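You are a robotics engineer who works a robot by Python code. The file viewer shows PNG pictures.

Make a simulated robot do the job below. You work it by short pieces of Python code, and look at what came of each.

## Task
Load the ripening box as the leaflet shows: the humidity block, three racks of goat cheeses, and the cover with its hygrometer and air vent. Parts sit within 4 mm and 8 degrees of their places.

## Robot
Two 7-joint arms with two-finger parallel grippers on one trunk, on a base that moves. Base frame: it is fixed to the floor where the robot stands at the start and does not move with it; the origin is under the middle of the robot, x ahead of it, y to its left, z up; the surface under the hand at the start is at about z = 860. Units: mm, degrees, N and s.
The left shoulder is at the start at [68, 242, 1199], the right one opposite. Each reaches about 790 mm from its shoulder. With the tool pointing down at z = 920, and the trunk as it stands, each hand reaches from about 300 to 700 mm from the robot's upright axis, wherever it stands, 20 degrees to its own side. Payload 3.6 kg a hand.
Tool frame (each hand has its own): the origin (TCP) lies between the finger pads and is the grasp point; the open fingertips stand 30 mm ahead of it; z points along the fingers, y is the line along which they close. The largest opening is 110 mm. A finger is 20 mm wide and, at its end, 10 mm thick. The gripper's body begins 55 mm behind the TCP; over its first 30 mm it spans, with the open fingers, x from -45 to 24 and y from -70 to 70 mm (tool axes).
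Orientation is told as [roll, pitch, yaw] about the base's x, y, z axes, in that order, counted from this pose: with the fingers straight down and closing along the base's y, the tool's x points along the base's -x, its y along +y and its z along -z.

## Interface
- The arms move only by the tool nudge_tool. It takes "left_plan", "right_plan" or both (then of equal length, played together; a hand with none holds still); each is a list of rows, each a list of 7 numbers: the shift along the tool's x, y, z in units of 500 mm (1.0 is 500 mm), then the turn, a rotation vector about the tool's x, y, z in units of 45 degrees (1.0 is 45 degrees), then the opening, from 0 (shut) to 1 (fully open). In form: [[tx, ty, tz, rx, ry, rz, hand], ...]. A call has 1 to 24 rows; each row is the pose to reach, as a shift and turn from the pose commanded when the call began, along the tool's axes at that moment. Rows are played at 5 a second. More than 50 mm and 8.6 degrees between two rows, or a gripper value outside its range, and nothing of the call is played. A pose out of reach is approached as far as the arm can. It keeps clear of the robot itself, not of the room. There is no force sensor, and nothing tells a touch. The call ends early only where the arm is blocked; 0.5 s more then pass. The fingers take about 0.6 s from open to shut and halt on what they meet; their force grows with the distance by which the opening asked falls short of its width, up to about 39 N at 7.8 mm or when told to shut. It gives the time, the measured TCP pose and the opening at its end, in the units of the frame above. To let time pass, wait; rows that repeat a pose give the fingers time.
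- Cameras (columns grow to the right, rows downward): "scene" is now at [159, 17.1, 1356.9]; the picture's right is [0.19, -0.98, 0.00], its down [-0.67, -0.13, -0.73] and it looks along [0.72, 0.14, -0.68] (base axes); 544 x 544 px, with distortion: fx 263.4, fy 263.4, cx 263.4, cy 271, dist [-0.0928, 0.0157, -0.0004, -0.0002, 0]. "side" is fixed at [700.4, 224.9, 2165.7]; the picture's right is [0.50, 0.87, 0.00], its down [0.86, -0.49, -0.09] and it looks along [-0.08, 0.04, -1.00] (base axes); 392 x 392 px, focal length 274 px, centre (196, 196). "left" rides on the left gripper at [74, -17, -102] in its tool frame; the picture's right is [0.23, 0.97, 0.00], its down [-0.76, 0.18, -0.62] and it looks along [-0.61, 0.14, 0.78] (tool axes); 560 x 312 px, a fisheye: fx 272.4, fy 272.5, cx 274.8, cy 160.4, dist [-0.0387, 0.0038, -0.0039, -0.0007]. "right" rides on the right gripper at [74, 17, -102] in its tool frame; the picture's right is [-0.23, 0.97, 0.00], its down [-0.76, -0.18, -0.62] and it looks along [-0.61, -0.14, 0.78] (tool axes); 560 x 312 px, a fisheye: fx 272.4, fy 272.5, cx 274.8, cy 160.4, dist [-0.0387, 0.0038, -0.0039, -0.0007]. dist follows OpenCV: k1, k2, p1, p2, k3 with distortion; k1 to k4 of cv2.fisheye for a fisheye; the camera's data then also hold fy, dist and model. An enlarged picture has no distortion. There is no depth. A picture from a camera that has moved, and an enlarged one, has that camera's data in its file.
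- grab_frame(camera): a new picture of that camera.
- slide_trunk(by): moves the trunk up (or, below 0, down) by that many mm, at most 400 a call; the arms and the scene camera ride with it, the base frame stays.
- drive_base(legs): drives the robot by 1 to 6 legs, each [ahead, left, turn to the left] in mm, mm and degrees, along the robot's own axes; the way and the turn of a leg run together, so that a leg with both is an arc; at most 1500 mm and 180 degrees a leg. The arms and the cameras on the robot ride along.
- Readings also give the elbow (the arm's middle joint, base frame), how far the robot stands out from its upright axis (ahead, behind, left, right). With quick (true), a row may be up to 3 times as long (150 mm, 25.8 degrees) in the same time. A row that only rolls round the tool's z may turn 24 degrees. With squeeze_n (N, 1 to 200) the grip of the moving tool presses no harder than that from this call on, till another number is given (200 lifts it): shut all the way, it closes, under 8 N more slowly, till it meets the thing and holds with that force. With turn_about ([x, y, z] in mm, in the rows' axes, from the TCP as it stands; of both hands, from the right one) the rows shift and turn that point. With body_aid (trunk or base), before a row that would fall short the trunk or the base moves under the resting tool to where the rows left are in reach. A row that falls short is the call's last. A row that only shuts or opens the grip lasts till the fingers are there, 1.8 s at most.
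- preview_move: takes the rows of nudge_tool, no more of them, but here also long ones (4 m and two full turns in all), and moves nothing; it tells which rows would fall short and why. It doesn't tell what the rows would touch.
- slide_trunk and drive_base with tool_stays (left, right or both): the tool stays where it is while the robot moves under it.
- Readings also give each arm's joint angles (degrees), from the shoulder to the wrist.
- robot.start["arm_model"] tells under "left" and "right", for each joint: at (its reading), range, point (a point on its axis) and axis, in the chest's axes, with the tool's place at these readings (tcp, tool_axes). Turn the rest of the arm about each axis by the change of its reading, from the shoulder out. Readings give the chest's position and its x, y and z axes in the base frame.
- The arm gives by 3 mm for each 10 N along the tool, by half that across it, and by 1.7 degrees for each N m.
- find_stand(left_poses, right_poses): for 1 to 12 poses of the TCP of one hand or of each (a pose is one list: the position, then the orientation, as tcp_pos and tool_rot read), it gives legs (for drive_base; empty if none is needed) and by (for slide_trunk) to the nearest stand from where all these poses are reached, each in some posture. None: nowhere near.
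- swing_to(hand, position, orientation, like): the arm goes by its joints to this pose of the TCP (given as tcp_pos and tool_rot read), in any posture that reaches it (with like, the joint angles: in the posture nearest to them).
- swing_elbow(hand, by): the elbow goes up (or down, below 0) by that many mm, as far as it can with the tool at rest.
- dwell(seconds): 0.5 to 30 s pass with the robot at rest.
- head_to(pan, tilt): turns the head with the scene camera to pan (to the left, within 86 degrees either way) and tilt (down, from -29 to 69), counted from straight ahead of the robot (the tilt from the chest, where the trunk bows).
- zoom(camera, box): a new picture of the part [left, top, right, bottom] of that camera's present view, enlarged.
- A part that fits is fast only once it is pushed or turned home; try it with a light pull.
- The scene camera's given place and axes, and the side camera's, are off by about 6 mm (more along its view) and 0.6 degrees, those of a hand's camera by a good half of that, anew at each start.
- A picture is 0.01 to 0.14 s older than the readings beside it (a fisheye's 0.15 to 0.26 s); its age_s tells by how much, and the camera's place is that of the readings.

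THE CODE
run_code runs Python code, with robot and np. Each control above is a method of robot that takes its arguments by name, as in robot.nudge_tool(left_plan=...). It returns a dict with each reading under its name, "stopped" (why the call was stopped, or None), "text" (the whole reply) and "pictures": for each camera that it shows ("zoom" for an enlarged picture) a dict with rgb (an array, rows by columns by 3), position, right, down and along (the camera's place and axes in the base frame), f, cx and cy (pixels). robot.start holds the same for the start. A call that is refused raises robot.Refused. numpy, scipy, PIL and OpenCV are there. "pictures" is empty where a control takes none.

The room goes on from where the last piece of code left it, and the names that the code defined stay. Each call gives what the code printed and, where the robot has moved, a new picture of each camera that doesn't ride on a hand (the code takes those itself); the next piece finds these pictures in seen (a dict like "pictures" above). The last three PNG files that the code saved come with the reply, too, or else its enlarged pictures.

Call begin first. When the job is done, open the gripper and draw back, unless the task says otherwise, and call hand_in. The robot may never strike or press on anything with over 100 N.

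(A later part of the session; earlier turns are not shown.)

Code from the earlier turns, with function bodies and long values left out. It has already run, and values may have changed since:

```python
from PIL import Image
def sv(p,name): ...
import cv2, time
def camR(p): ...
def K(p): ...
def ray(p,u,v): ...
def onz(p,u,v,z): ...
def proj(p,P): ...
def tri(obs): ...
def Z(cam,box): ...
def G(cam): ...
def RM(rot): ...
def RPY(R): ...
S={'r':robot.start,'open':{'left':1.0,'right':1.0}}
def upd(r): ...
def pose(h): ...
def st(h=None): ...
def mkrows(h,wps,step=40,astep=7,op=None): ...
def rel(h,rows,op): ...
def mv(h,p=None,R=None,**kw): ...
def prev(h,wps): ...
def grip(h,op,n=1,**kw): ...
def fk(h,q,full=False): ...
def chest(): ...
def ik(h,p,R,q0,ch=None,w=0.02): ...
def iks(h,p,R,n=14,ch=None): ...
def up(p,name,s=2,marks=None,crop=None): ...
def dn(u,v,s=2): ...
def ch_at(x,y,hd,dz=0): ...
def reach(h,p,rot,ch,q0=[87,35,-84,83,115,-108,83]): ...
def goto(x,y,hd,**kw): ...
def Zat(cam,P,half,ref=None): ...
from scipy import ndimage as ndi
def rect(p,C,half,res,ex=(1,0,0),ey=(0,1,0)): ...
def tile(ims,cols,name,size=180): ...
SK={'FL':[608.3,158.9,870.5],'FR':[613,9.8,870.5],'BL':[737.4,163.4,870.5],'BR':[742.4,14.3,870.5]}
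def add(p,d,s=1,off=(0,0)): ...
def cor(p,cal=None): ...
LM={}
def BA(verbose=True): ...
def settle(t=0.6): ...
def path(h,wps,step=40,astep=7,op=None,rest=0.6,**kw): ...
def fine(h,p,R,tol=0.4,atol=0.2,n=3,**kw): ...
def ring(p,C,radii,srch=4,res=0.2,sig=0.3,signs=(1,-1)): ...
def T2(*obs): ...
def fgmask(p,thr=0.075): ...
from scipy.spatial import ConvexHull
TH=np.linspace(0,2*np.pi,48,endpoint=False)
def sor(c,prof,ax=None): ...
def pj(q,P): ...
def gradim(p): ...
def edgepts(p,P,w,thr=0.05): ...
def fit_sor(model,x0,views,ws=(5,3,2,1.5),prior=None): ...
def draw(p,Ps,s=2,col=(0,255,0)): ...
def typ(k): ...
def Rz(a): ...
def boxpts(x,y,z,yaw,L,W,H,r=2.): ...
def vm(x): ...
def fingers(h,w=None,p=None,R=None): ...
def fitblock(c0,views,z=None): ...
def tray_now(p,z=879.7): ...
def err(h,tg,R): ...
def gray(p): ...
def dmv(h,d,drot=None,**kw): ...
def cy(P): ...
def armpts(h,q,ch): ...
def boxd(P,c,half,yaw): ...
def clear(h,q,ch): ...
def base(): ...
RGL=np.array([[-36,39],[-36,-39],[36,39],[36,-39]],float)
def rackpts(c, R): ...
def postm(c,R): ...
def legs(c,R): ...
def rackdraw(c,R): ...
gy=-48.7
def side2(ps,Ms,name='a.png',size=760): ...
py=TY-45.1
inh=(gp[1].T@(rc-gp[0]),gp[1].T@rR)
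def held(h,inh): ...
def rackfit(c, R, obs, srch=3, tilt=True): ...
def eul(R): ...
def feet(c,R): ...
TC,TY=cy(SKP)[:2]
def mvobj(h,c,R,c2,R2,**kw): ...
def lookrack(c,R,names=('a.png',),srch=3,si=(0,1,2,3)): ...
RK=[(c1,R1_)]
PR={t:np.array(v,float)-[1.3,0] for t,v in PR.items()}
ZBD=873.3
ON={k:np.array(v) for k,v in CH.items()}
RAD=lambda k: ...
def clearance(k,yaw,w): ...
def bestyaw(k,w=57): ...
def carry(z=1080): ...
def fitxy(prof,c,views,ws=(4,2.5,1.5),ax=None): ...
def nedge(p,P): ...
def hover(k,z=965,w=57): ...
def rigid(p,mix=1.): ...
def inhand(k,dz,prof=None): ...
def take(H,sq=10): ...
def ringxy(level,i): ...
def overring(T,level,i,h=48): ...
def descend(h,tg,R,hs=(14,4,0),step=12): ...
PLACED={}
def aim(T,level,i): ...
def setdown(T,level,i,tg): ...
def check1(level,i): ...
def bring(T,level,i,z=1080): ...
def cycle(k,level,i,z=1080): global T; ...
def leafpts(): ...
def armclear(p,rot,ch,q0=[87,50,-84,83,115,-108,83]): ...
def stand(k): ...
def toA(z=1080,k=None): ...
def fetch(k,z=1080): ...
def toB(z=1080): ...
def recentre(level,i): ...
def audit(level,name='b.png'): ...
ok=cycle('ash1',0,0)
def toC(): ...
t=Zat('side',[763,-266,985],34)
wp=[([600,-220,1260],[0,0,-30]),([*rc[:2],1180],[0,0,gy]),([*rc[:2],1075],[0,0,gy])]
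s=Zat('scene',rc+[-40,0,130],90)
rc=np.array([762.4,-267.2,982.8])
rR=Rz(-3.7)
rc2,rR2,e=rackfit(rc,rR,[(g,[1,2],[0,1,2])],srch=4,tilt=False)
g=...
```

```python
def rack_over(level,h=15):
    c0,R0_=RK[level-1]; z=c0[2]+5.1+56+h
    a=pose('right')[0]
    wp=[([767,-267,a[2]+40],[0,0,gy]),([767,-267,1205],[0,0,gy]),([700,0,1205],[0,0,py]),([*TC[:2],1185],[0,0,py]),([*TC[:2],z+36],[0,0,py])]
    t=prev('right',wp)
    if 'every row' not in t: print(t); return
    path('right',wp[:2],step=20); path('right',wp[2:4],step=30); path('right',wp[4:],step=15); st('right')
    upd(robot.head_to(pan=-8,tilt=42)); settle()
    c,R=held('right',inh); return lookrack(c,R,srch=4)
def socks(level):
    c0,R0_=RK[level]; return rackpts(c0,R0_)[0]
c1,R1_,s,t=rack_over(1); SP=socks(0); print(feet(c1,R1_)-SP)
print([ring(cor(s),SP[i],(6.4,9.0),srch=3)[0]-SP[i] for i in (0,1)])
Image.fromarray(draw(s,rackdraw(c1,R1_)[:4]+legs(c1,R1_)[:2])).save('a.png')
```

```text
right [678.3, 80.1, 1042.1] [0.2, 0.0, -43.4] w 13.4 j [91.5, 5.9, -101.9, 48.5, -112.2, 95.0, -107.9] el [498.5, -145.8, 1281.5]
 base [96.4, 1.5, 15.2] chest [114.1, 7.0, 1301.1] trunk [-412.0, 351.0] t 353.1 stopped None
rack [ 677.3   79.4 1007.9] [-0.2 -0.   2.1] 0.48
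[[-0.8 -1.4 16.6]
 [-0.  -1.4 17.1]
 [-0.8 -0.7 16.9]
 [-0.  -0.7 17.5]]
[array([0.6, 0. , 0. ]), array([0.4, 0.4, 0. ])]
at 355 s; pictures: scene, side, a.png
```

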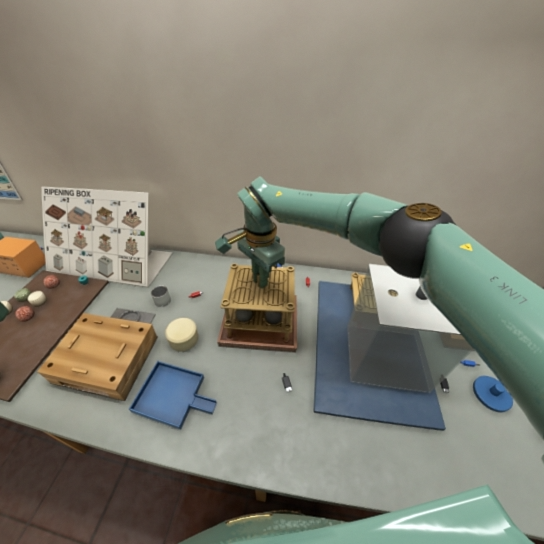

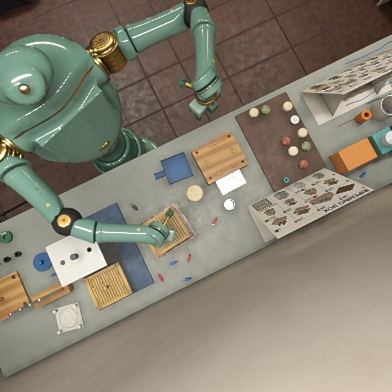

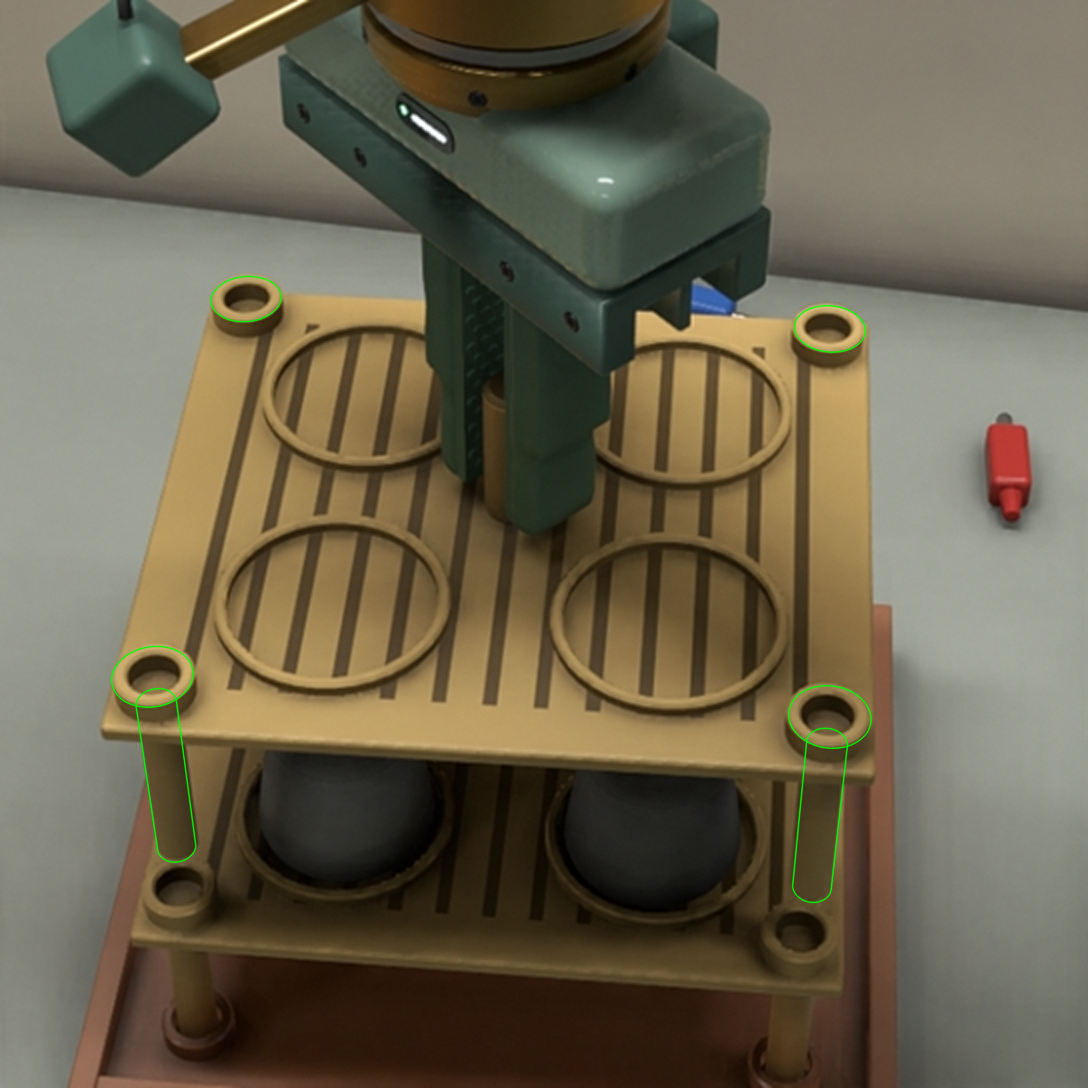

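```python
def rack_insert(level,c1,R1_):
    SP=socks(level-1); c0=RK[level-1][0]; cxy=c0[:2]*0.6+TC[:2]*0.4
    tc=np.r_[cxy,c0[2]+5.1+56+3]; mvobj('right',c1,R1_,tc,Rz(TY),step=6)
    c1,R1_,s,t=lookrack(tc,Rz(TY)); d=feet(c1,R1_)-SP; print(d)
    dd=d[:,:2]-d[:,:2].mean(0)
    if np.linalg.norm(d[:,:2],axis=1).max()>1.9 or np.linalg.norm(dd,axis=1).max()>0.9: print('not aligned'); return c1,R1_,s,False
    sh=np.r_[(cxy-c0[:2])-d[:,:2].mean(0),-(d[:,2].mean()+2.5)]
    dmv('right',sh,step=3); c1,R1_,s,t=lookrack(c1+sh,R1_); d=feet(c1,R1_)-SP; print(d)
    if d[:,2].max()>-1.2: print('held up?'); return c1,R1_,s,False
    dz=-(d[:,2].mean()+5.8); dmv('right',[0,0,dz],step=2); c1,R1_,s,t=lookrack(c1+[0,0,dz],R1_); print(feet(c1,R1_)-SP)
    return c1,R1_,s,True
c1,R1_,s,ok=rack_insert(1,c1,R1_); print(ok); up(s,'a.png',1.5)
```

```text
rack [677.6  80.  993.7] [-0.2  0.   1.6] 0.49
[[ 0.2 -0.1  2.4]
 [-0.5 -0.2  3. ]
 [ 0.2 -0.7  2.7]
 [-0.5 -0.8  3.3]]
rack [678.3  80.7 988.3] [-0.3  0.1  1.6] 0.47
[[ 0.7  0.5 -2.8]
 [ 0.1  0.5 -2.2]
 [ 0.7  0.  -2.8]
 [ 0.1  0.  -2.2]]
rack [678.4  80.4 985. ] [-0.1  0.1  1.6] 0.36
[[ 0.9  0.3 -6.1]
 [ 0.3  0.3 -5.8]
 [ 0.9 -0.2 -6. ]
 [ 0.3 -0.2 -5.7]]
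True
at 359 s; pictures: scene, side, a.png
```

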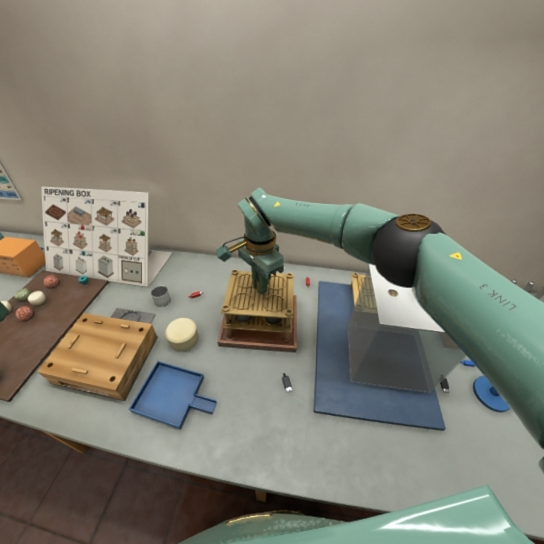

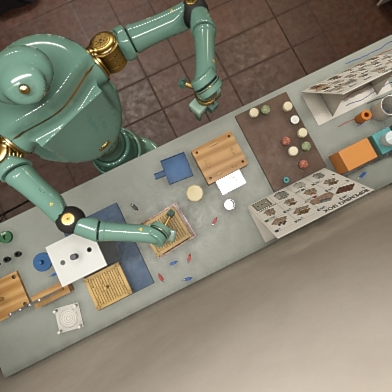

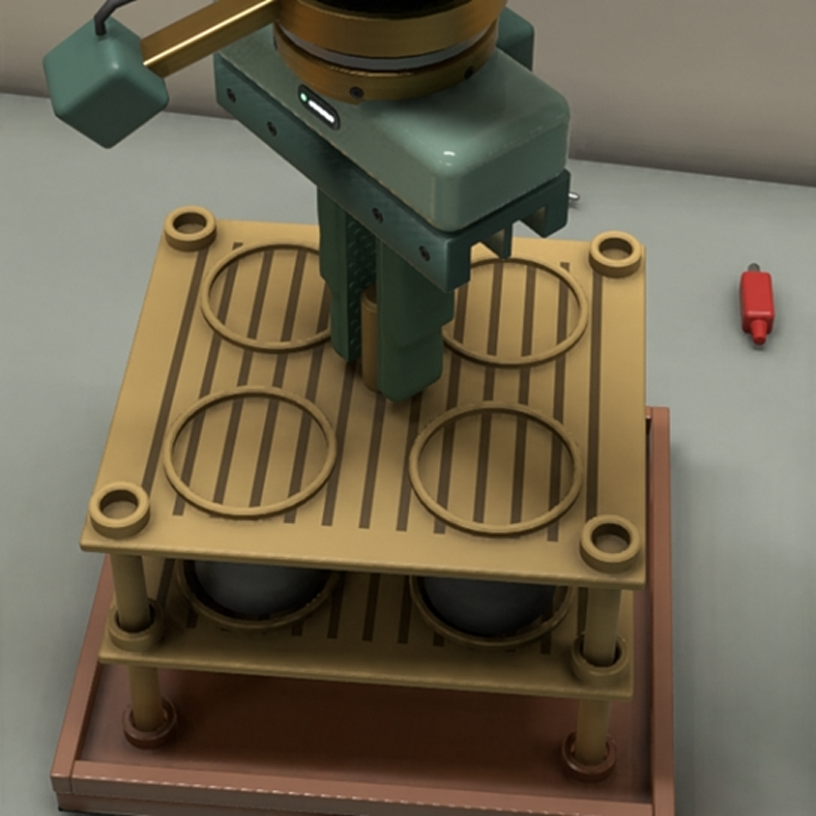

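```python
def rack_release(c1,R1_):
    grip('right',0.3,n=2); settle()
    dmv('right',[0,0,70],step=15)
    path('right',[([660,60,1220],[0,0,-40]),([430,-200,1270],[0,0,0])])
    s=Zat('scene',c1+[0,0,-25],54); t=Zat('side',c1,36)
    c1,R1_,e=rackfit(c1,R1_,[(s,[0,1,2,3],[0,1,2,3]),(t,[0,1,2,3],[0,1,2,3])]); print(c1,eul(R1_),e); RK.append((c1,Rz(eul(R1_)[2])))
    side2([s,t],[],size=650)
def fromC():
    goto(72,0,-3); upd(robot.slide_trunk(by=1200-S['r']['chest position'][2])); settle()
rack_release(c1,R1_); fromC(); st()
```

```text
[678.3  80.2 984.9] [0.1 0.2 1.7] 0.48
left [472.7, 333.1, 1122.5] [0.0, 0.2, 0.0] w 53.3 j [114.2, 74.4, -86.0, 118.3, 152.9, -133.3, 98.1] el [271.2, 521.4, 1232.0]
right [325.8, -298.5, 1171.8] [0.0, 0.1, -18.1] w 33.5 j [119.8, 72.4, -71.4, 138.9, -108.7, 140.8, -145.4] el [217.8, -538.6, 1251.2]
 base [67.8, 1.4, -2.9] chest [118.1, -5.0, 1200.3] trunk [-314.0, 450.0] t 370.8 stopped None
at 371 s; pictures: scene, side, a.png
```

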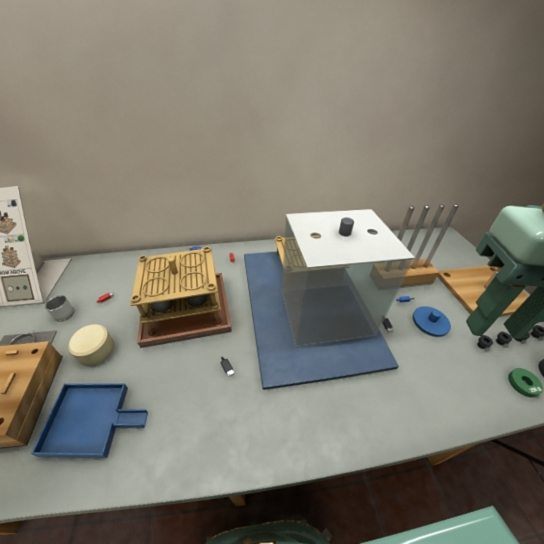

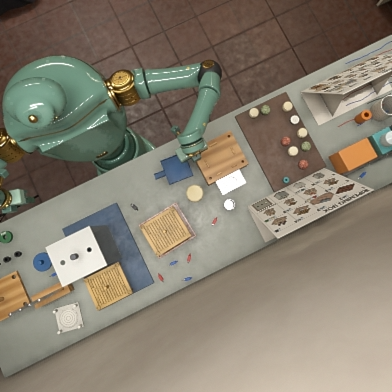

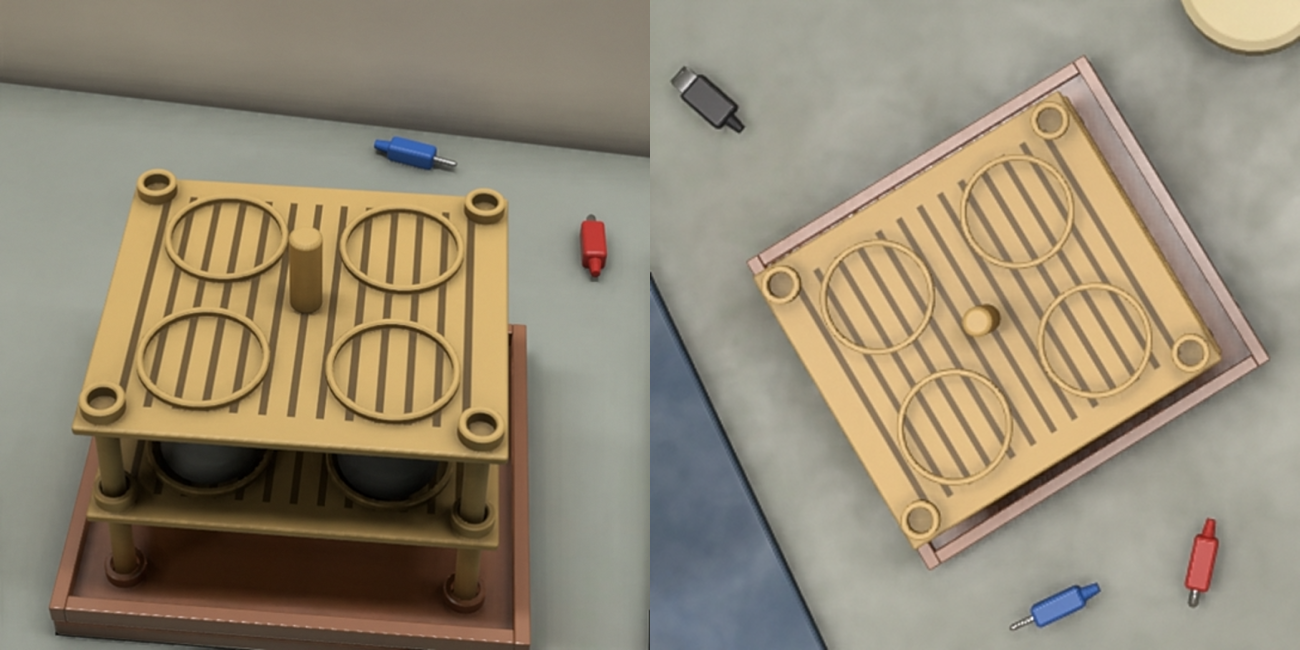

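```python
print(cycle('red2',1,2,z=1115)); st('left')
```

```text
red2 yaw -5.0 seen [729.7 795.1] shift [1.8 1.2] res 0.43 edges 36
 at [731.3 796.2 908.1] open 56.7 held 43.2
 offset in tool [ 2.5  0.8 35.4] res 0.22 edges 36
 aim: ring-nominal [0.2 2. ] off [ 2.8  0.3 35.4] was [ 2.5  0.8 35.4] w 43.2
 down err [-1.3 -1.2  0.2]
 placed: cheese-ring [-2.  -2.7] ring-nominal [0.8 1.5] res 0.49
True
left [715.6, 120.9, 1095.2] [0.2, 0.0, 1.6] w 52.9 j [104.2, 13.0, -83.2, 43.7, 131.9, -124.8, 79.5] el [463.7, 254.2, 1235.8]
 base [72.4, -8.8, -3.3] chest [120.9, -9.0, 1200.6] trunk [-313.0, 450.0] t 406.4 stopped None
at 406 s; pictures: scene, side, a.png
```

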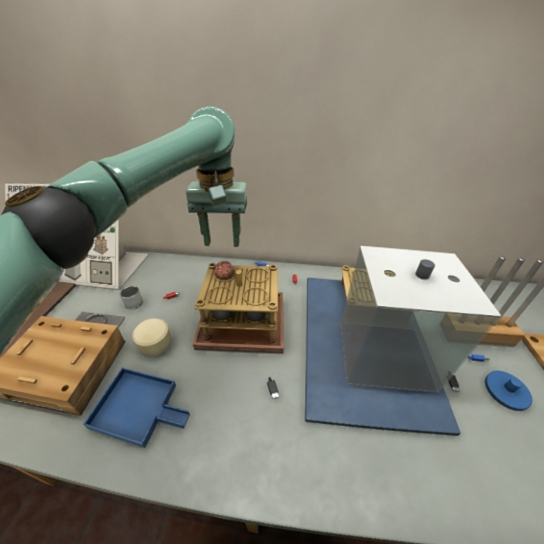

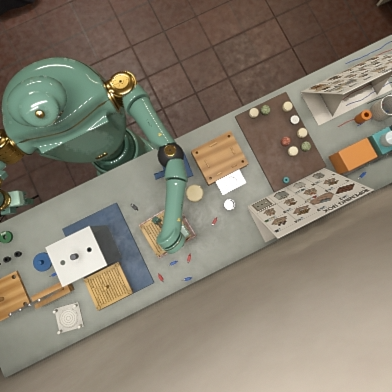

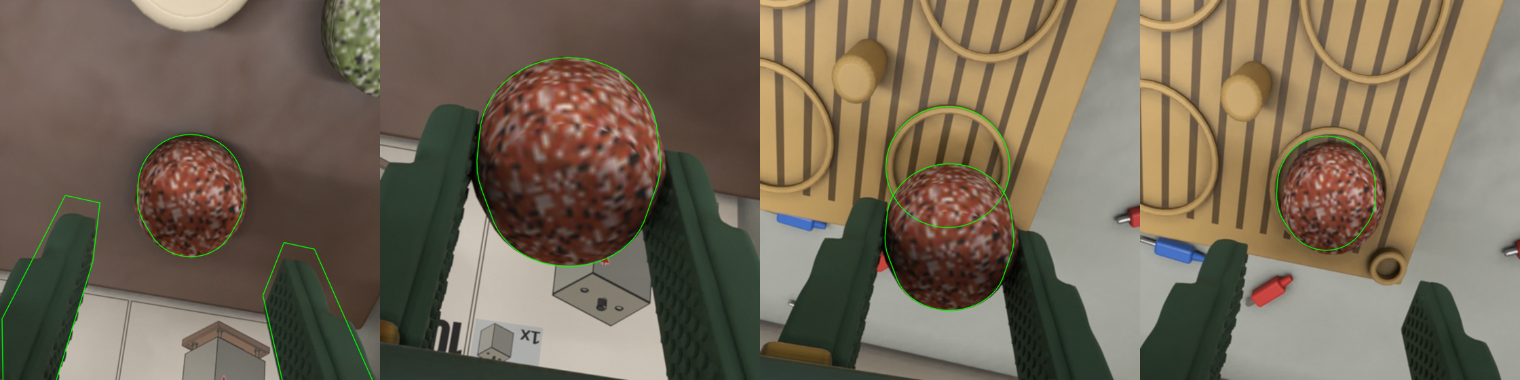

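```python
def fitgrid(p,prof,P,srch=3.5,res=0.25):
    # best of a grid of shifts: mean step in colour across the outline
    q=cor(p); f=cv2.cvtColor(cv2.GaussianBlur(p['rgb'],(0,0),0.8),cv2.COLOR_RGB2LAB).astype(float)
    mu=ndi.uniform_filter(f[...,0],3); tex=np.sqrt(np.maximum(ndi.uniform_filter(f[...,0]**2,3)-mu**2,0))
    M=sor(P,prof); uv=pj(q,M); hull=uv[ConvexHull(uv).vertices]; hull=np.vstack([hull,hull[:1]])
    L=np.r_[0,np.cumsum(np.linalg.norm(np.diff(hull,axis=0),axis=1))]; tt=np.linspace(0,L[-1],160,endpoint=False)
    pts=np.stack([np.interp(tt,L,hull[:,i]) for i in(0,1)],1); tg=np.roll(pts,-1,0)-np.roll(pts,1,0); n=np.stack([tg[:,1],-tg[:,0]],1); n/=np.linalg.norm(n,axis=1)[:,None]
    if ((pts-pts.mean(0))*n).sum()<0: n=-n
    m=M.mean(0); sc=q['f']/((m-q['position'])@q['along']); J=np.stack([pj(q,m+d)[0]-pj(q,m)[0] for d in([1,0,0],[0,1,0])],1)
    samp=lambda X:np.stack([ndi.map_coordinates(f[...,c],X[:,::-1].T,order=1) for c in range(3)],1)*[0.35,1,1]
    best=[];g=np.arange(-srch,srch+.01,res)
    for dx in g:
        for dy in g:
            X=pts+J@[dx,dy]; a=(samp(X-n*0.5*sc)+samp(X-n*1.1*sc))/2; b=(samp(X+n*0.5*sc)+samp(X+n*1.1*sc))/2
            best.append((np.sqrt(np.linalg.norm(ndi.uniform_filter1d(a-b,7,axis=0,mode='wrap'),axis=1)).mean(),dx,dy))
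    b=max(best); return P[:2]+b[1:]
def check1(level,i):
    P=ringxy(level,i); g=Zat('left',P+[0,0,15],75); prof=PR[typ(PLACED[(level,i)])]; q=rigid(g,0.5)
    Xr=ring(cor(q),P+[0,0,3],(25.0,27.4),srch=3,res=0.25)[0]; x=fitgrid(q,prof,np.r_[Xr[:2],P[2]])
    print(' placed: cheese-ring',x-Xr[:2],'ring-nominal',(Xr-P)[:2])
    return draw(q,[sor([*x,P[2]],prof),sor(Xr,[(0,27.4),(.01,27.4)])],1)
sv(check1(1,2),'a.png')
```

```text
placed: cheese-ring [-1.8 -3. ] ring-nominal [0.8 1.5]
at 406 s; pictures: a.png
```

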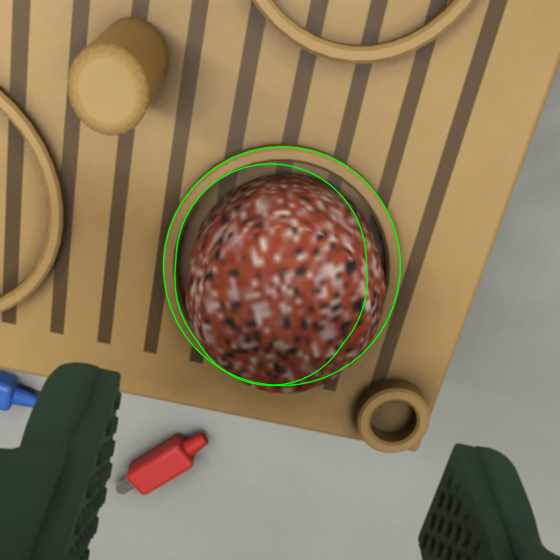

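```python
CD={'red':np.array([0,1,-0.3]),'green':np.array([0,-1,-0.1]),'cream':np.array([0.35,-0.5,0]),'ash':np.array([0,0,-1.])}
def fitgrid(p,t,P,srch=4,res=0.25):
    prof=PR[t]; q=cor(p); f=cv2.cvtColor(cv2.GaussianBlur(p['rgb'],(0,0),0.8),cv2.COLOR_RGB2LAB).astype(float)@CD[t]
    M=sor(P,prof); uv=pj(q,M); hull=uv[ConvexHull(uv).vertices]; hull=np.vstack([hull,hull[:1]])
    L=np.r_[0,np.cumsum(np.linalg.norm(np.diff(hull,axis=0),axis=1))]; tt=np.linspace(0,L[-1],160,endpoint=False)
    pts=np.stack([np.interp(tt,L,hull[:,i]) for i in(0,1)],1); tg=np.roll(pts,-1,0)-np.roll(pts,1,0); n=np.stack([tg[:,1],-tg[:,0]],1); n/=np.linalg.norm(n,axis=1)[:,None]
    if ((pts-pts.mean(0))*n).sum()<0: n=-n
    m=M.mean(0); sc=q['f']/((m-q['position'])@q['along']); J=np.stack([pj(q,m+d)[0]-pj(q,m)[0] for d in([1,0,0],[0,1,0])],1)
    samp=lambda X:ndi.map_coordinates(f,X[:,::-1].T,order=1)
    best=[];g=np.arange(-srch,srch+.01,res)
    for dx in g:
        for dy in g:
            X=pts+J@[dx,dy]; d=sum(samp(X-n*o*sc)-samp(X+n*o*sc) for o in(0.5,1.2,2.0))
            best.append((d.mean(),dx,dy))
    b=max(best); return P[:2]+b[1:]
def check1(level,i):
    P=ringxy(level,i); g=Zat('left',P+[0,0,15],75); t=typ(PLACED[(level,i)]); q=rigid(g,0.5)
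    Xr=ring(cor(q),P+[0,0,3],(25.0,27.4),srch=3,res=0.25)[0]; x=fitgrid(q,t,np.r_[Xr[:2],P[2]])
    print(' placed: cheese-ring',x-Xr[:2],'ring-nominal',(Xr-P)[:2])
    return draw(q,[sor([*x,P[2]],PR[t]),sor(Xr,[(0,27.4),(.01,27.4)])],1)
def audit(level,name='b.png'):
    c,R=RK[level]; s=Zat('scene',c+[0,0,-10],60); t=Zat('side',c,38)
    c1,R1_,e=rackfit(c,R,[(s,[0,1],[]),(t,[0,1,2,3],[])]); print('rack',c1,eul(R1_),e)
    Ms=[]
    for i in range(4):
        if (level,i) in PLACED:
            P=c+R@[*RGL[i],0]; ty=typ(PLACED[(level,i)]); x=fitgrid(t,ty,P); Ms.append(sor([*x,P[2]],PR[ty]))
            print(i,PLACED[(level,i)],'vs ring',x-(c1+R1_@[*RGL[i],0])[:2],'vs tray',x-(TC+Rz(TY)@[*RGL[i],0])[:2])
    Image.fromarray(np.hstack([cv2.resize(s['rgb'],(700,700),interpolation=cv2.INTER_CUBIC),cv2.resize(draw(t,Ms),(700,700),interpolation=cv2.INTER_AREA)])).save(name)
sv(check1(1,2),'a.png')
```

```text
placed: cheese-ring [-0.2  0.5] ring-nominal [0.8 1.5]
at 406 s; pictures: a.png
```

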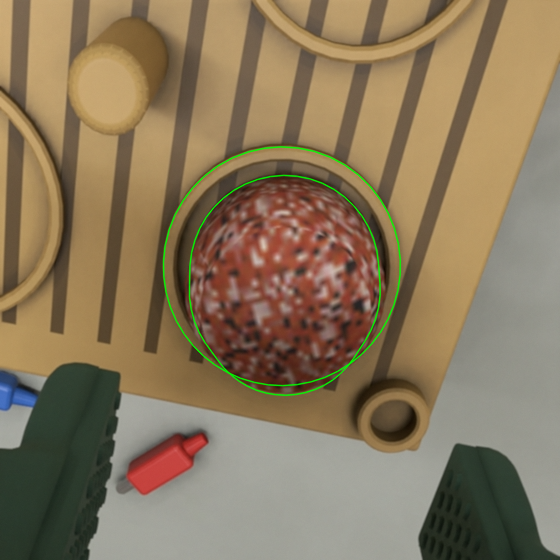

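```python
print(cycle('cream4',1,3,z=1115)); st('left')
```

```text
cream4 yaw 30.0 seen [649.4 783.5] shift [-0.6  0.8] res 0.55 edges 34
 at [649.1 782.6 909.3] open 57.4 held 42.8
 offset in tool [-1.1  0.8 36. ] res 0.4 edges 31
 aim: ring-nominal [0.2 0.5] off [-1.1  0.4 36. ] was [-1.1  0.8 36. ] w 42.8
 down err [-0.1  0.7  1.5]
 placed: cheese-ring [ 0.2 -0.8] ring-nominal [0.5 1. ]
True
left [715.4, 42.1, 1095.4] [0.0, 0.1, 1.5] w 53.3 j [105.0, -5.7, -80.6, 21.8, 128.0, -124.2, 75.5] el [455.7, 162.7, 1240.7]
 base [73.9, -2.4, -3.2] chest [123.6, -2.6, 1199.0] trunk [-313.0, 450.0] t 438.3 stopped None
at 438 s; pictures: scene, side, a.png
```

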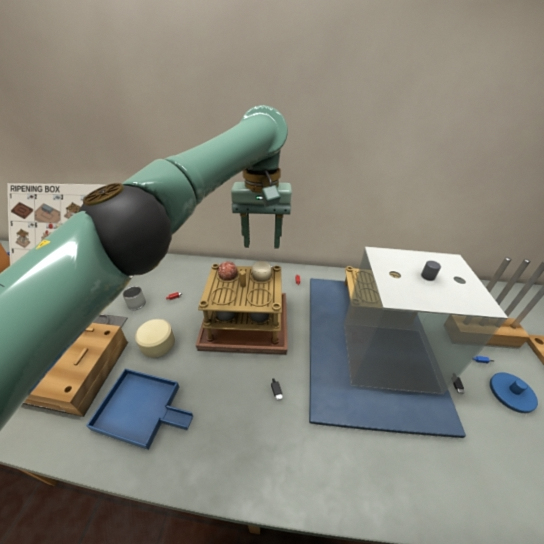

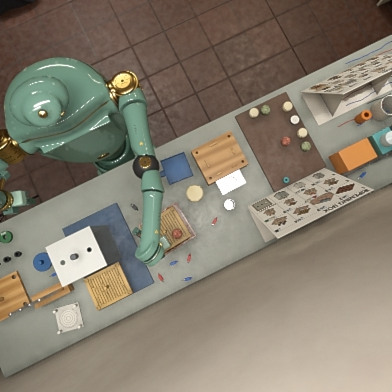

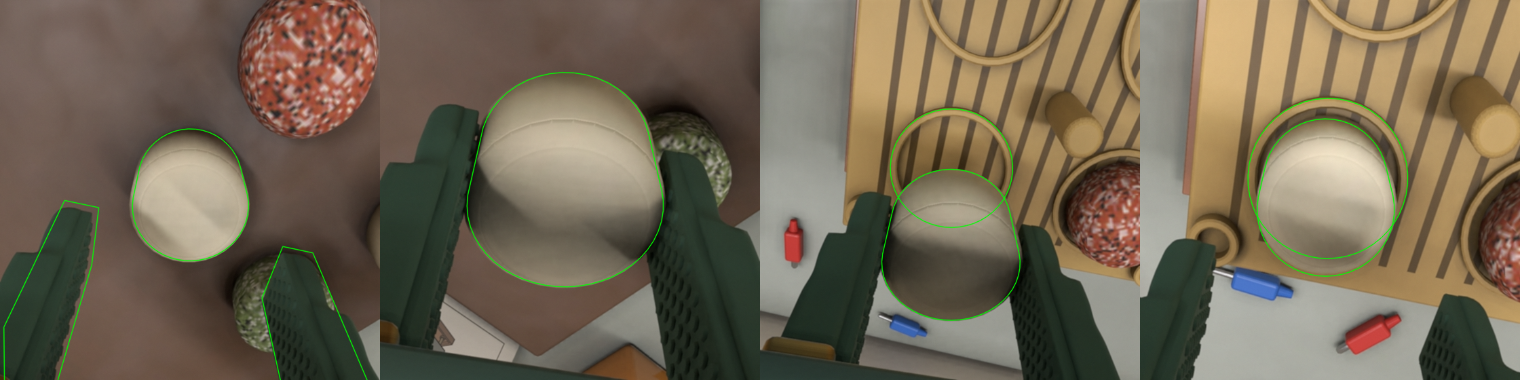

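```python
print(cycle('red1',1,1,z=1115)); st('left')
```

```text
red1 yaw -5.0 seen [590.4 782.2] shift [-0.5  1.9] res 0.25 edges 36
 at [590.5 779.4 910.5] open 57.0 held 42.6
 offset in tool [ 0.5  0.4 36.6] res 0.16 edges 36
 aim: ring-nominal [1. 1.] off [ 0.6  0.3 36.6] was [ 0.5  0.4 36.6] w 42.6
 down err [1.6 1.1 1.6]
 placed: cheese-ring [0.8 0.5] ring-nominal [1.5 1. ]
True
left [645.9, 41.5, 1097.1] [-0.2, 0.1, 1.5] w 52.6 j [105.4, 13.8, -85.0, 66.8, 136.7, -122.8, 100.7] el [462.6, 261.1, 1240.6]
 base [76.0, -7.4, -3.1] chest [123.6, -7.6, 1198.4] trunk [-310.0, 454.0] t 469.4 stopped None
at 469 s; pictures: scene, side, a.png
```

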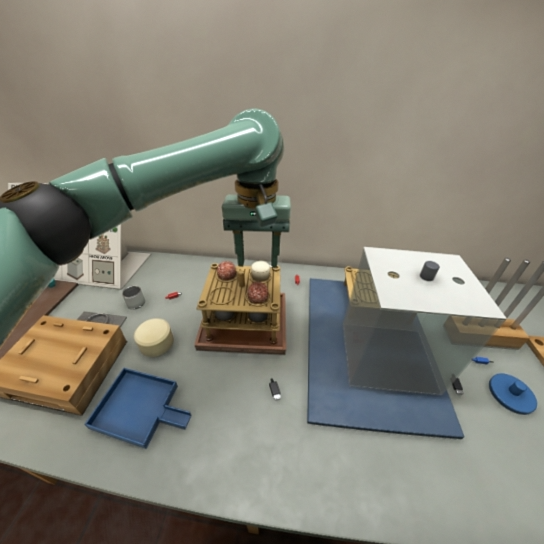

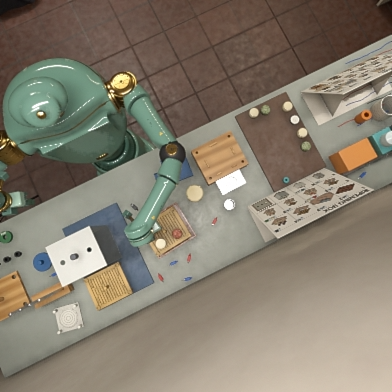

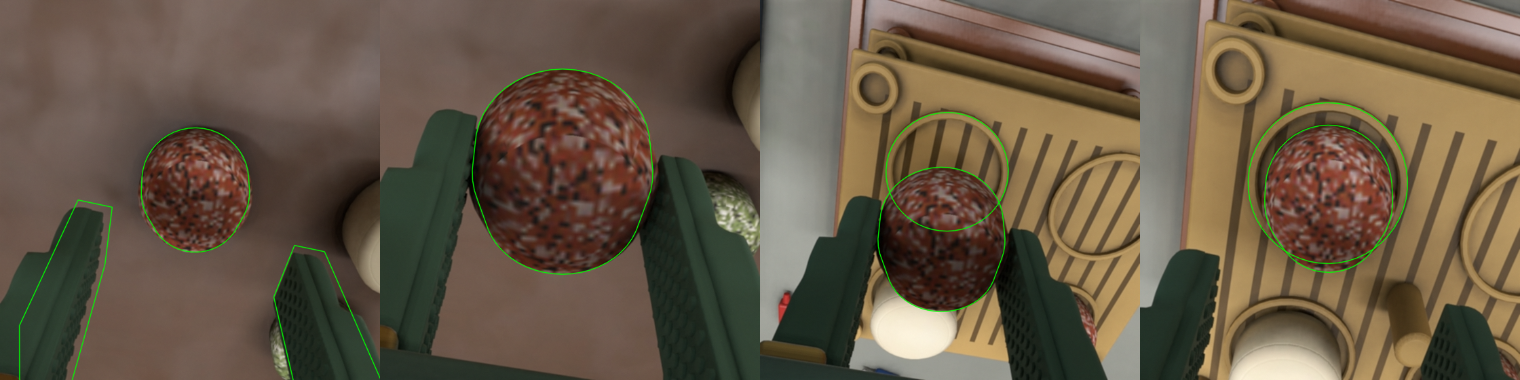

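```python
ok=cycle('cream3',1,0,z=1115); print(ok)
if ok:
    mv('left',[480,340,1130],[0,0,0]); audit(1)
```

```text
cream3 yaw -5.0 seen [596.7 866.9] shift [ 1.3 -0.5] res 0.78 edges 36
NOT OK at hover
False
at 479 s; pictures: scene, side, a.png
```

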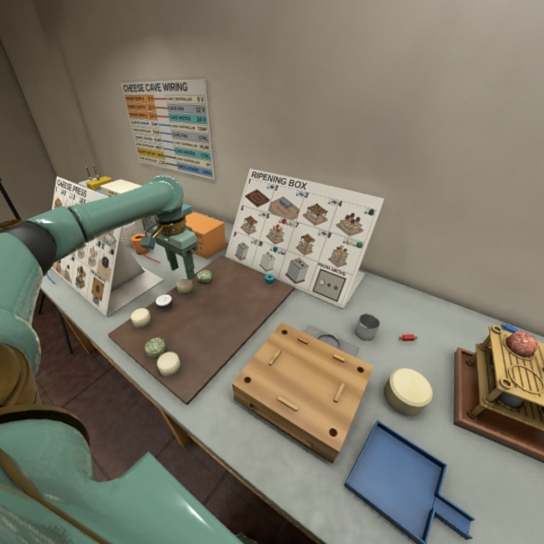

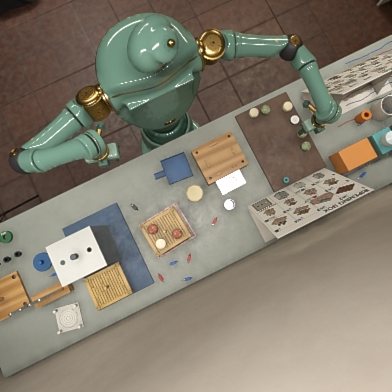

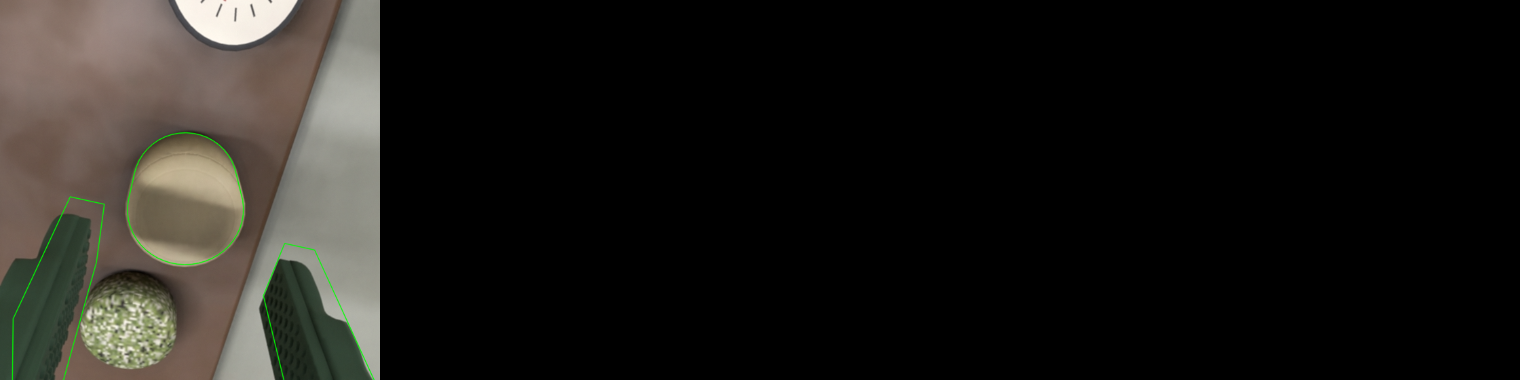

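```python
def hover(k,z=965,w=57):
    yaw=bestyaw(k,w); P=ON[k]
    if np.linalg.norm(pose('left')[0]-[*P,z])>10:
        wp=[([*P,1030],[0,0,yaw]),([*P,z],[0,0,yaw])]
        t=prev('left',wp+[([*P,908],[0,0,yaw])])
        if 'every row' not in t: print(t); return None
        path('left',wp,op=w/110)
    g=rigid(Zat('left',[*P,890],95)); prof=PR[typ(k)]
    x,e=fitxy(prof,[*P,ZBD],[g]); n=nedge(g,sor([*x,ZBD],prof))
    print(k,'yaw',yaw,'seen',x,'shift',x-P,'res',round(e,2),'edges',n)
    ok=bool(np.linalg.norm(x-P)<4 and n>=22 and e<1.0)
    if ok: ON[k]=x*0.7+P*0.3
    return dict(k=k,yaw=yaw,x=x,ok=ok,im=draw(g,[sor([*x,ZBD],prof)]+fingers('left'),s=1))
H=hover('cream3'); ims=[H['im']]
if H['ok']:
    T=take(H); ims+=T['ims'][:1]
    if T['ok']: ims+=bring(T,1,0,1115)
tile(ims,4,'a.png',380)
if len(ims)==4: mv('left',[480,340,1130],[0,0,0]); audit(1)
```

```text
cream3 yaw -5.0 seen [594.4 869.8] shift [-1.   2.4] res 0.45 edges 36
 at [594.6 868.6 909.6] open 56.4 held 42.4
 offset in tool [-0.2  0.6 36.1] res 0.24 edges 33
 aim: ring-nominal [0.5 1.5] off [-0.3  0.5 36.1] was [-0.2  0.6 36.1] w 42.4
 down err [ 0.2 -0.8 -1.1]
 placed: cheese-ring [ 0.5 -0.2] ring-nominal [1.  1.5]
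rack [678.4  80.2 985.2] [ 0.  -0.1  1.7] 0.62
0 cream3 vs ring [ 0.2 -0.7] vs tray [ 0.3 -0.3]
1 red1 vs ring [ 0.5 -0.5] vs tray [ 0.6 -0.1]
2 red2 vs ring [-0.3  0.1] vs tray [-0.2  0.4]
3 cream4 vs ring [-0.5 -2.2] vs tray [-0.4 -1.8]
at 504 s; pictures: scene, side, a.png, b.png
```

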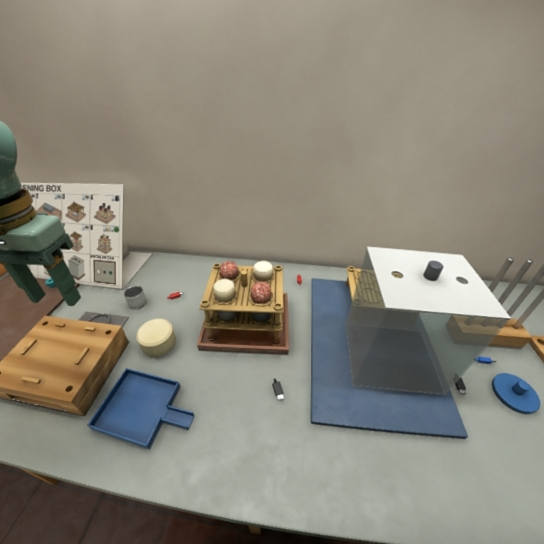

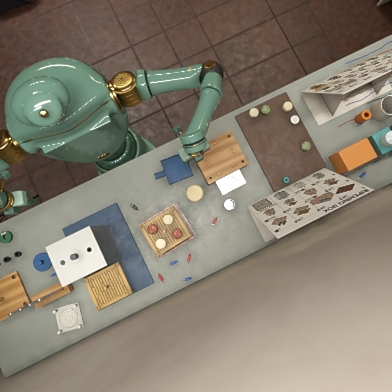

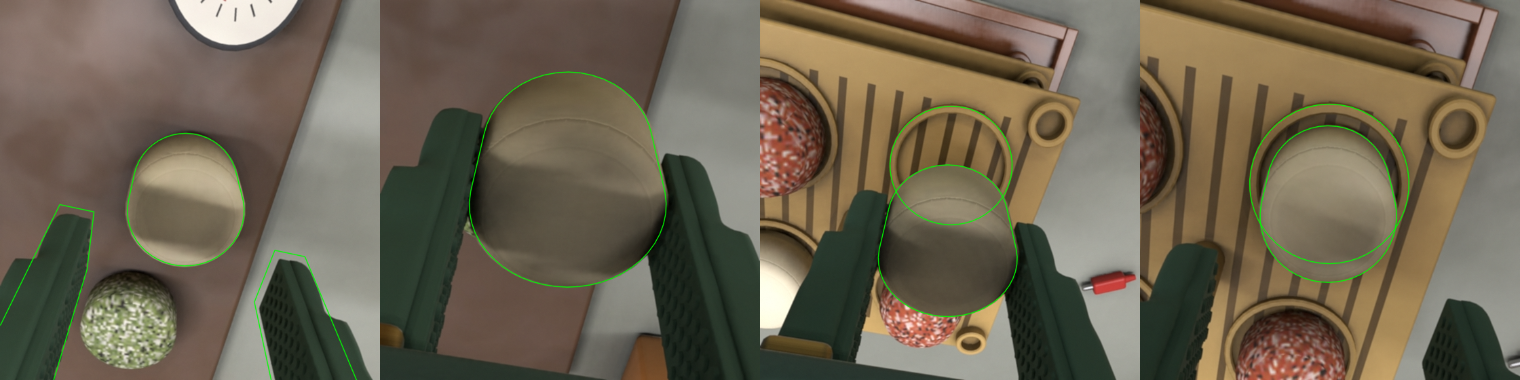

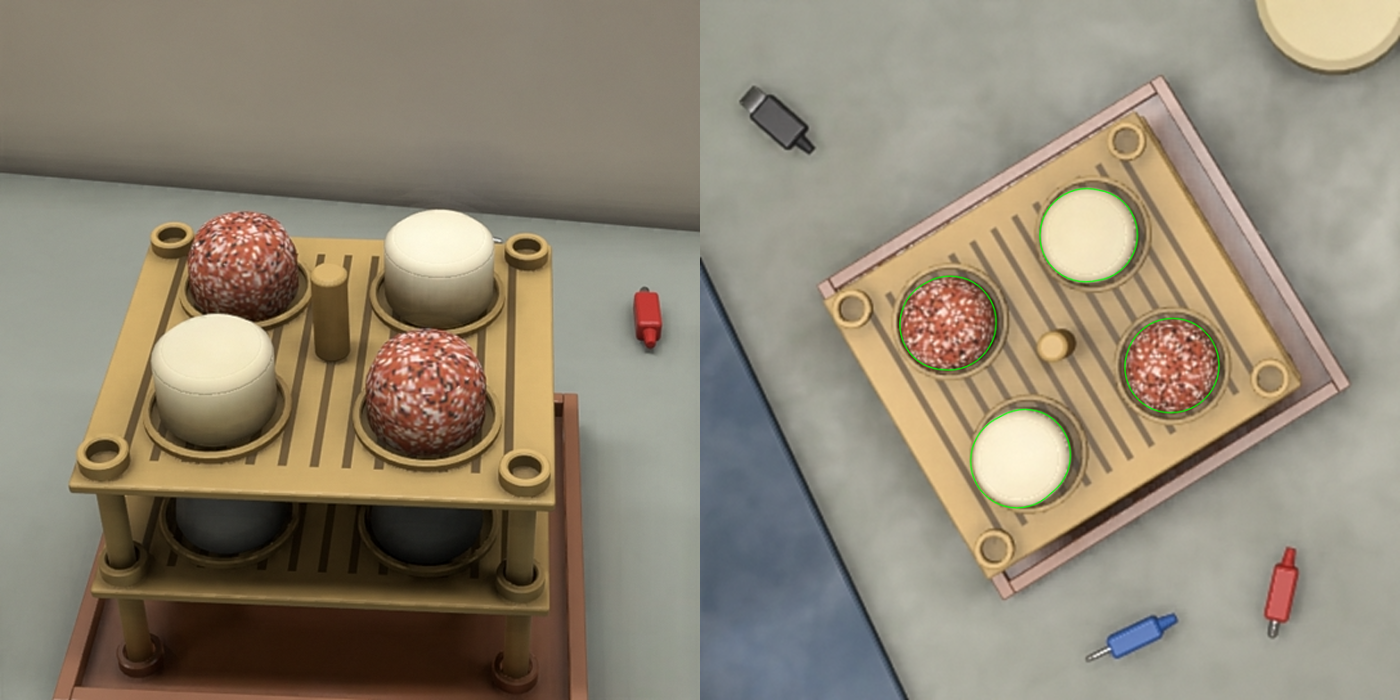

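```python
t=Zat('side',[763,-266,930],34)
rc,rR,e=rackfit(np.array([762.5,-266.5,928]),Rz(-3.7),[(t,[0,2,3],[0,1,2,3])],srch=5,tilt=False); print(rc,eul(rR),e)
toC()
wp=[([600,-220,1260],[0,0,-30]),([*rc[:2],1180],[0,0,gy]),([*rc[:2],1100],[0,0,gy])]
print(prev('right',wp)); path('right',wp,op=0.3,step=30); st('right')
upd(robot.swing_elbow(hand='right',by=60)); settle()
mv('right',[*rc[:2],1025],[0,0,gy],step=15); st('right')
upd(robot.head_to(pan=-35,tilt=35)); settle()
g=rigid(Zat('right',rc+[0,0,10],140),0.5); s=Zat('scene',rc+[-60,0,200],90)
rc2,rR2,e=rackfit(rc,rR,[(g,[0,1,2],[0,1,2])],srch=4,tilt=False); print(rc2,eul(rR2),e)
def capsule(a,b,r):
    d=(b-a)/np.linalg.norm(b-a); u=np.cross(d,[0,0,1.]);u/=np.linalg.norm(u);v=np.cross(d,u)
    return np.vstack([c+r*(np.cos(TH)[:,None]*u+np.sin(TH)[:,None]*v) for c in(a,b)])
def forearm(h,q=None):
    q=S['r'][h+'_joint angles'] if q is None else q; p,R,pts=fk(h,q,True); cp,cR=chest(); return [cR@x+cp for x in pts]
J=forearm('right'); print(np.array(J))
side2([g,s],[capsule(J[4],J[5],42)])
print(prev('right',[([*rc[:2],964],[0,0,gy])]))
```

```text
[ 762.5 -266.3  928.5] [ 0.  -0.  -3.6] 0.24
every row is in reach
right [763.9, -265.8, 1099.4] [0.0, 0.0, -48.6] w 33.5 j [87.3, 42.4, -79.1, 49.1, -134.6, 112.3, -147.0] el [483.3, -341.0, 1283.9]
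 base [91.4, -1.3, 15.3] chest [113.2, 4.2, 1306.6] trunk [-416.0, 347.0] t 512.5 stopped None
right [762.9, -266.2, 1024.9] [0.0, 0.0, -48.6] w 33.5 j [95.7, 38.2, -120.4, 45.1, -91.8, 84.3, -138.2] el [490.8, -325.0, 1300.1]
 base [91.4, -1.3, 15.3] chest [112.8, 3.5, 1306.2] trunk [-416.0, 347.0] t 516.5 stopped None
[ 762.6 -266.4  928.3] [-0.  -0.  -3.6] 0.41
[[ 176.5 -159.5 1305.2]
 [ 194.1 -225.3 1305.2]
 [ 280.1 -262.2 1307.8]
 [ 491.2 -324.9 1300. ]
 [ 585.9 -323.1 1280.7]
 [ 762.4 -266.9 1217.3]
 [ 762.5 -267.  1162.3]]
every row is in reach
at 519 s; pictures: scene, side, a.png
```

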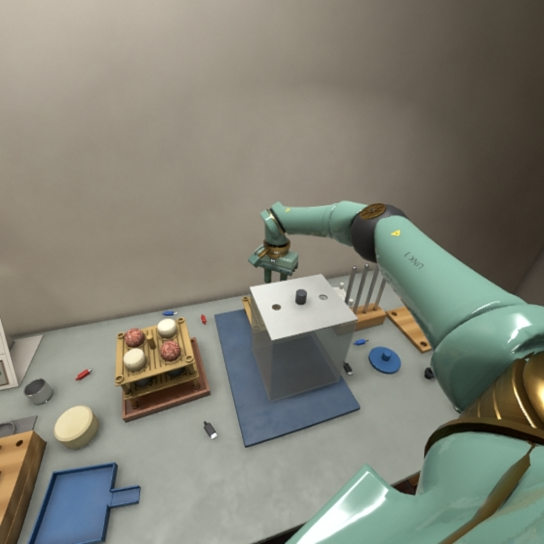

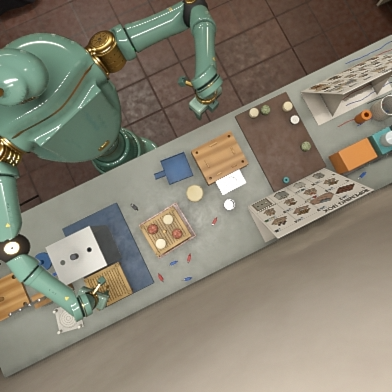

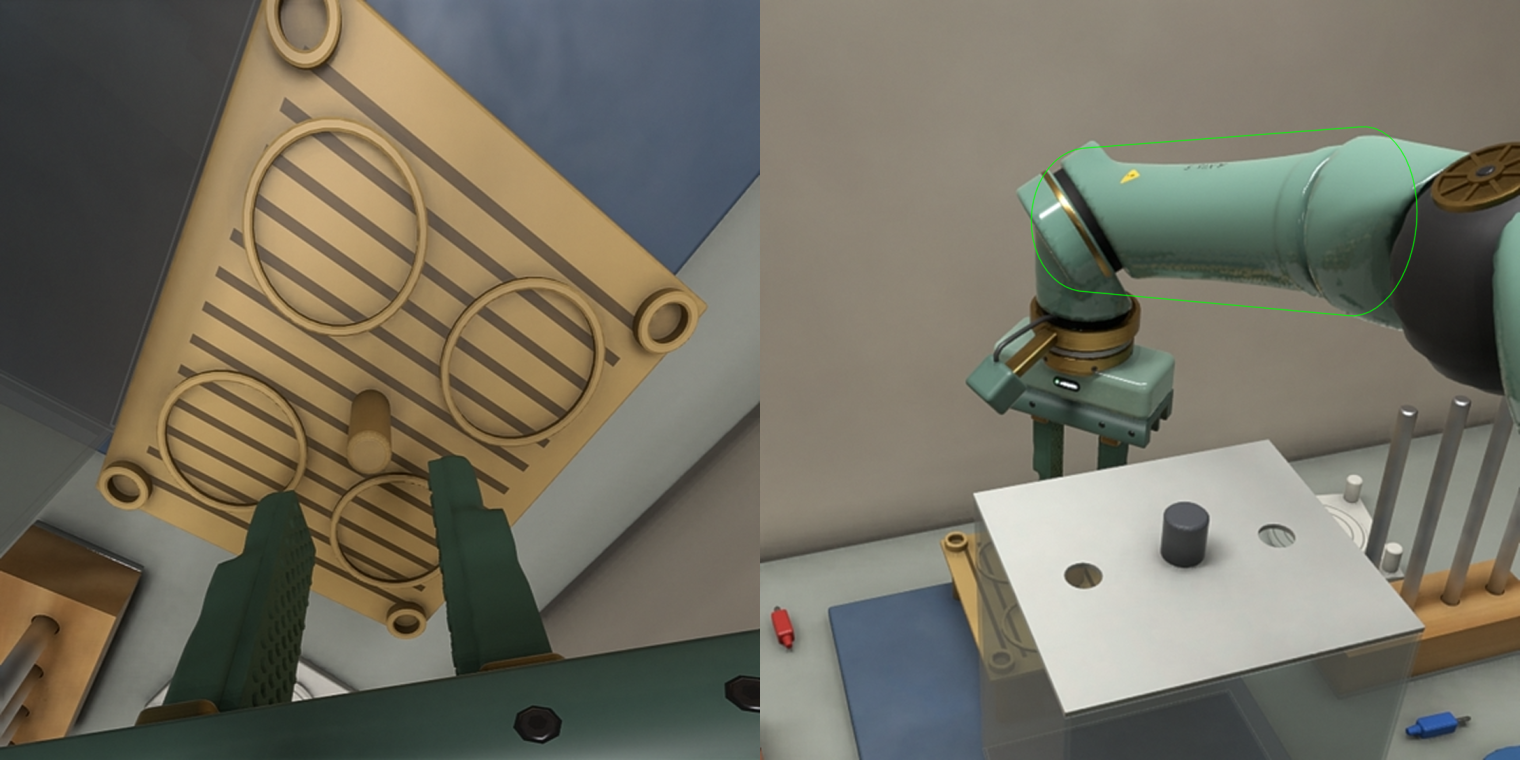

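```python
t=Zat('side',[735,-240,1120],30)
cov=np.array([LM['v'+k] for k in SK]); 
wall=np.array([[*LM['vBL'][:2],z] for z in(1135,1135.1)]+[[*LM['vBR'][:2],z] for z in(1135,1135.1)]); wall[1,0]-=.5
Image.fromarray(draw(t,[wall,wall+[10,0,0],wall+[20,0,0]],s=2)).save('a.png')
```

```text
at 519 s; pictures: a.png
```

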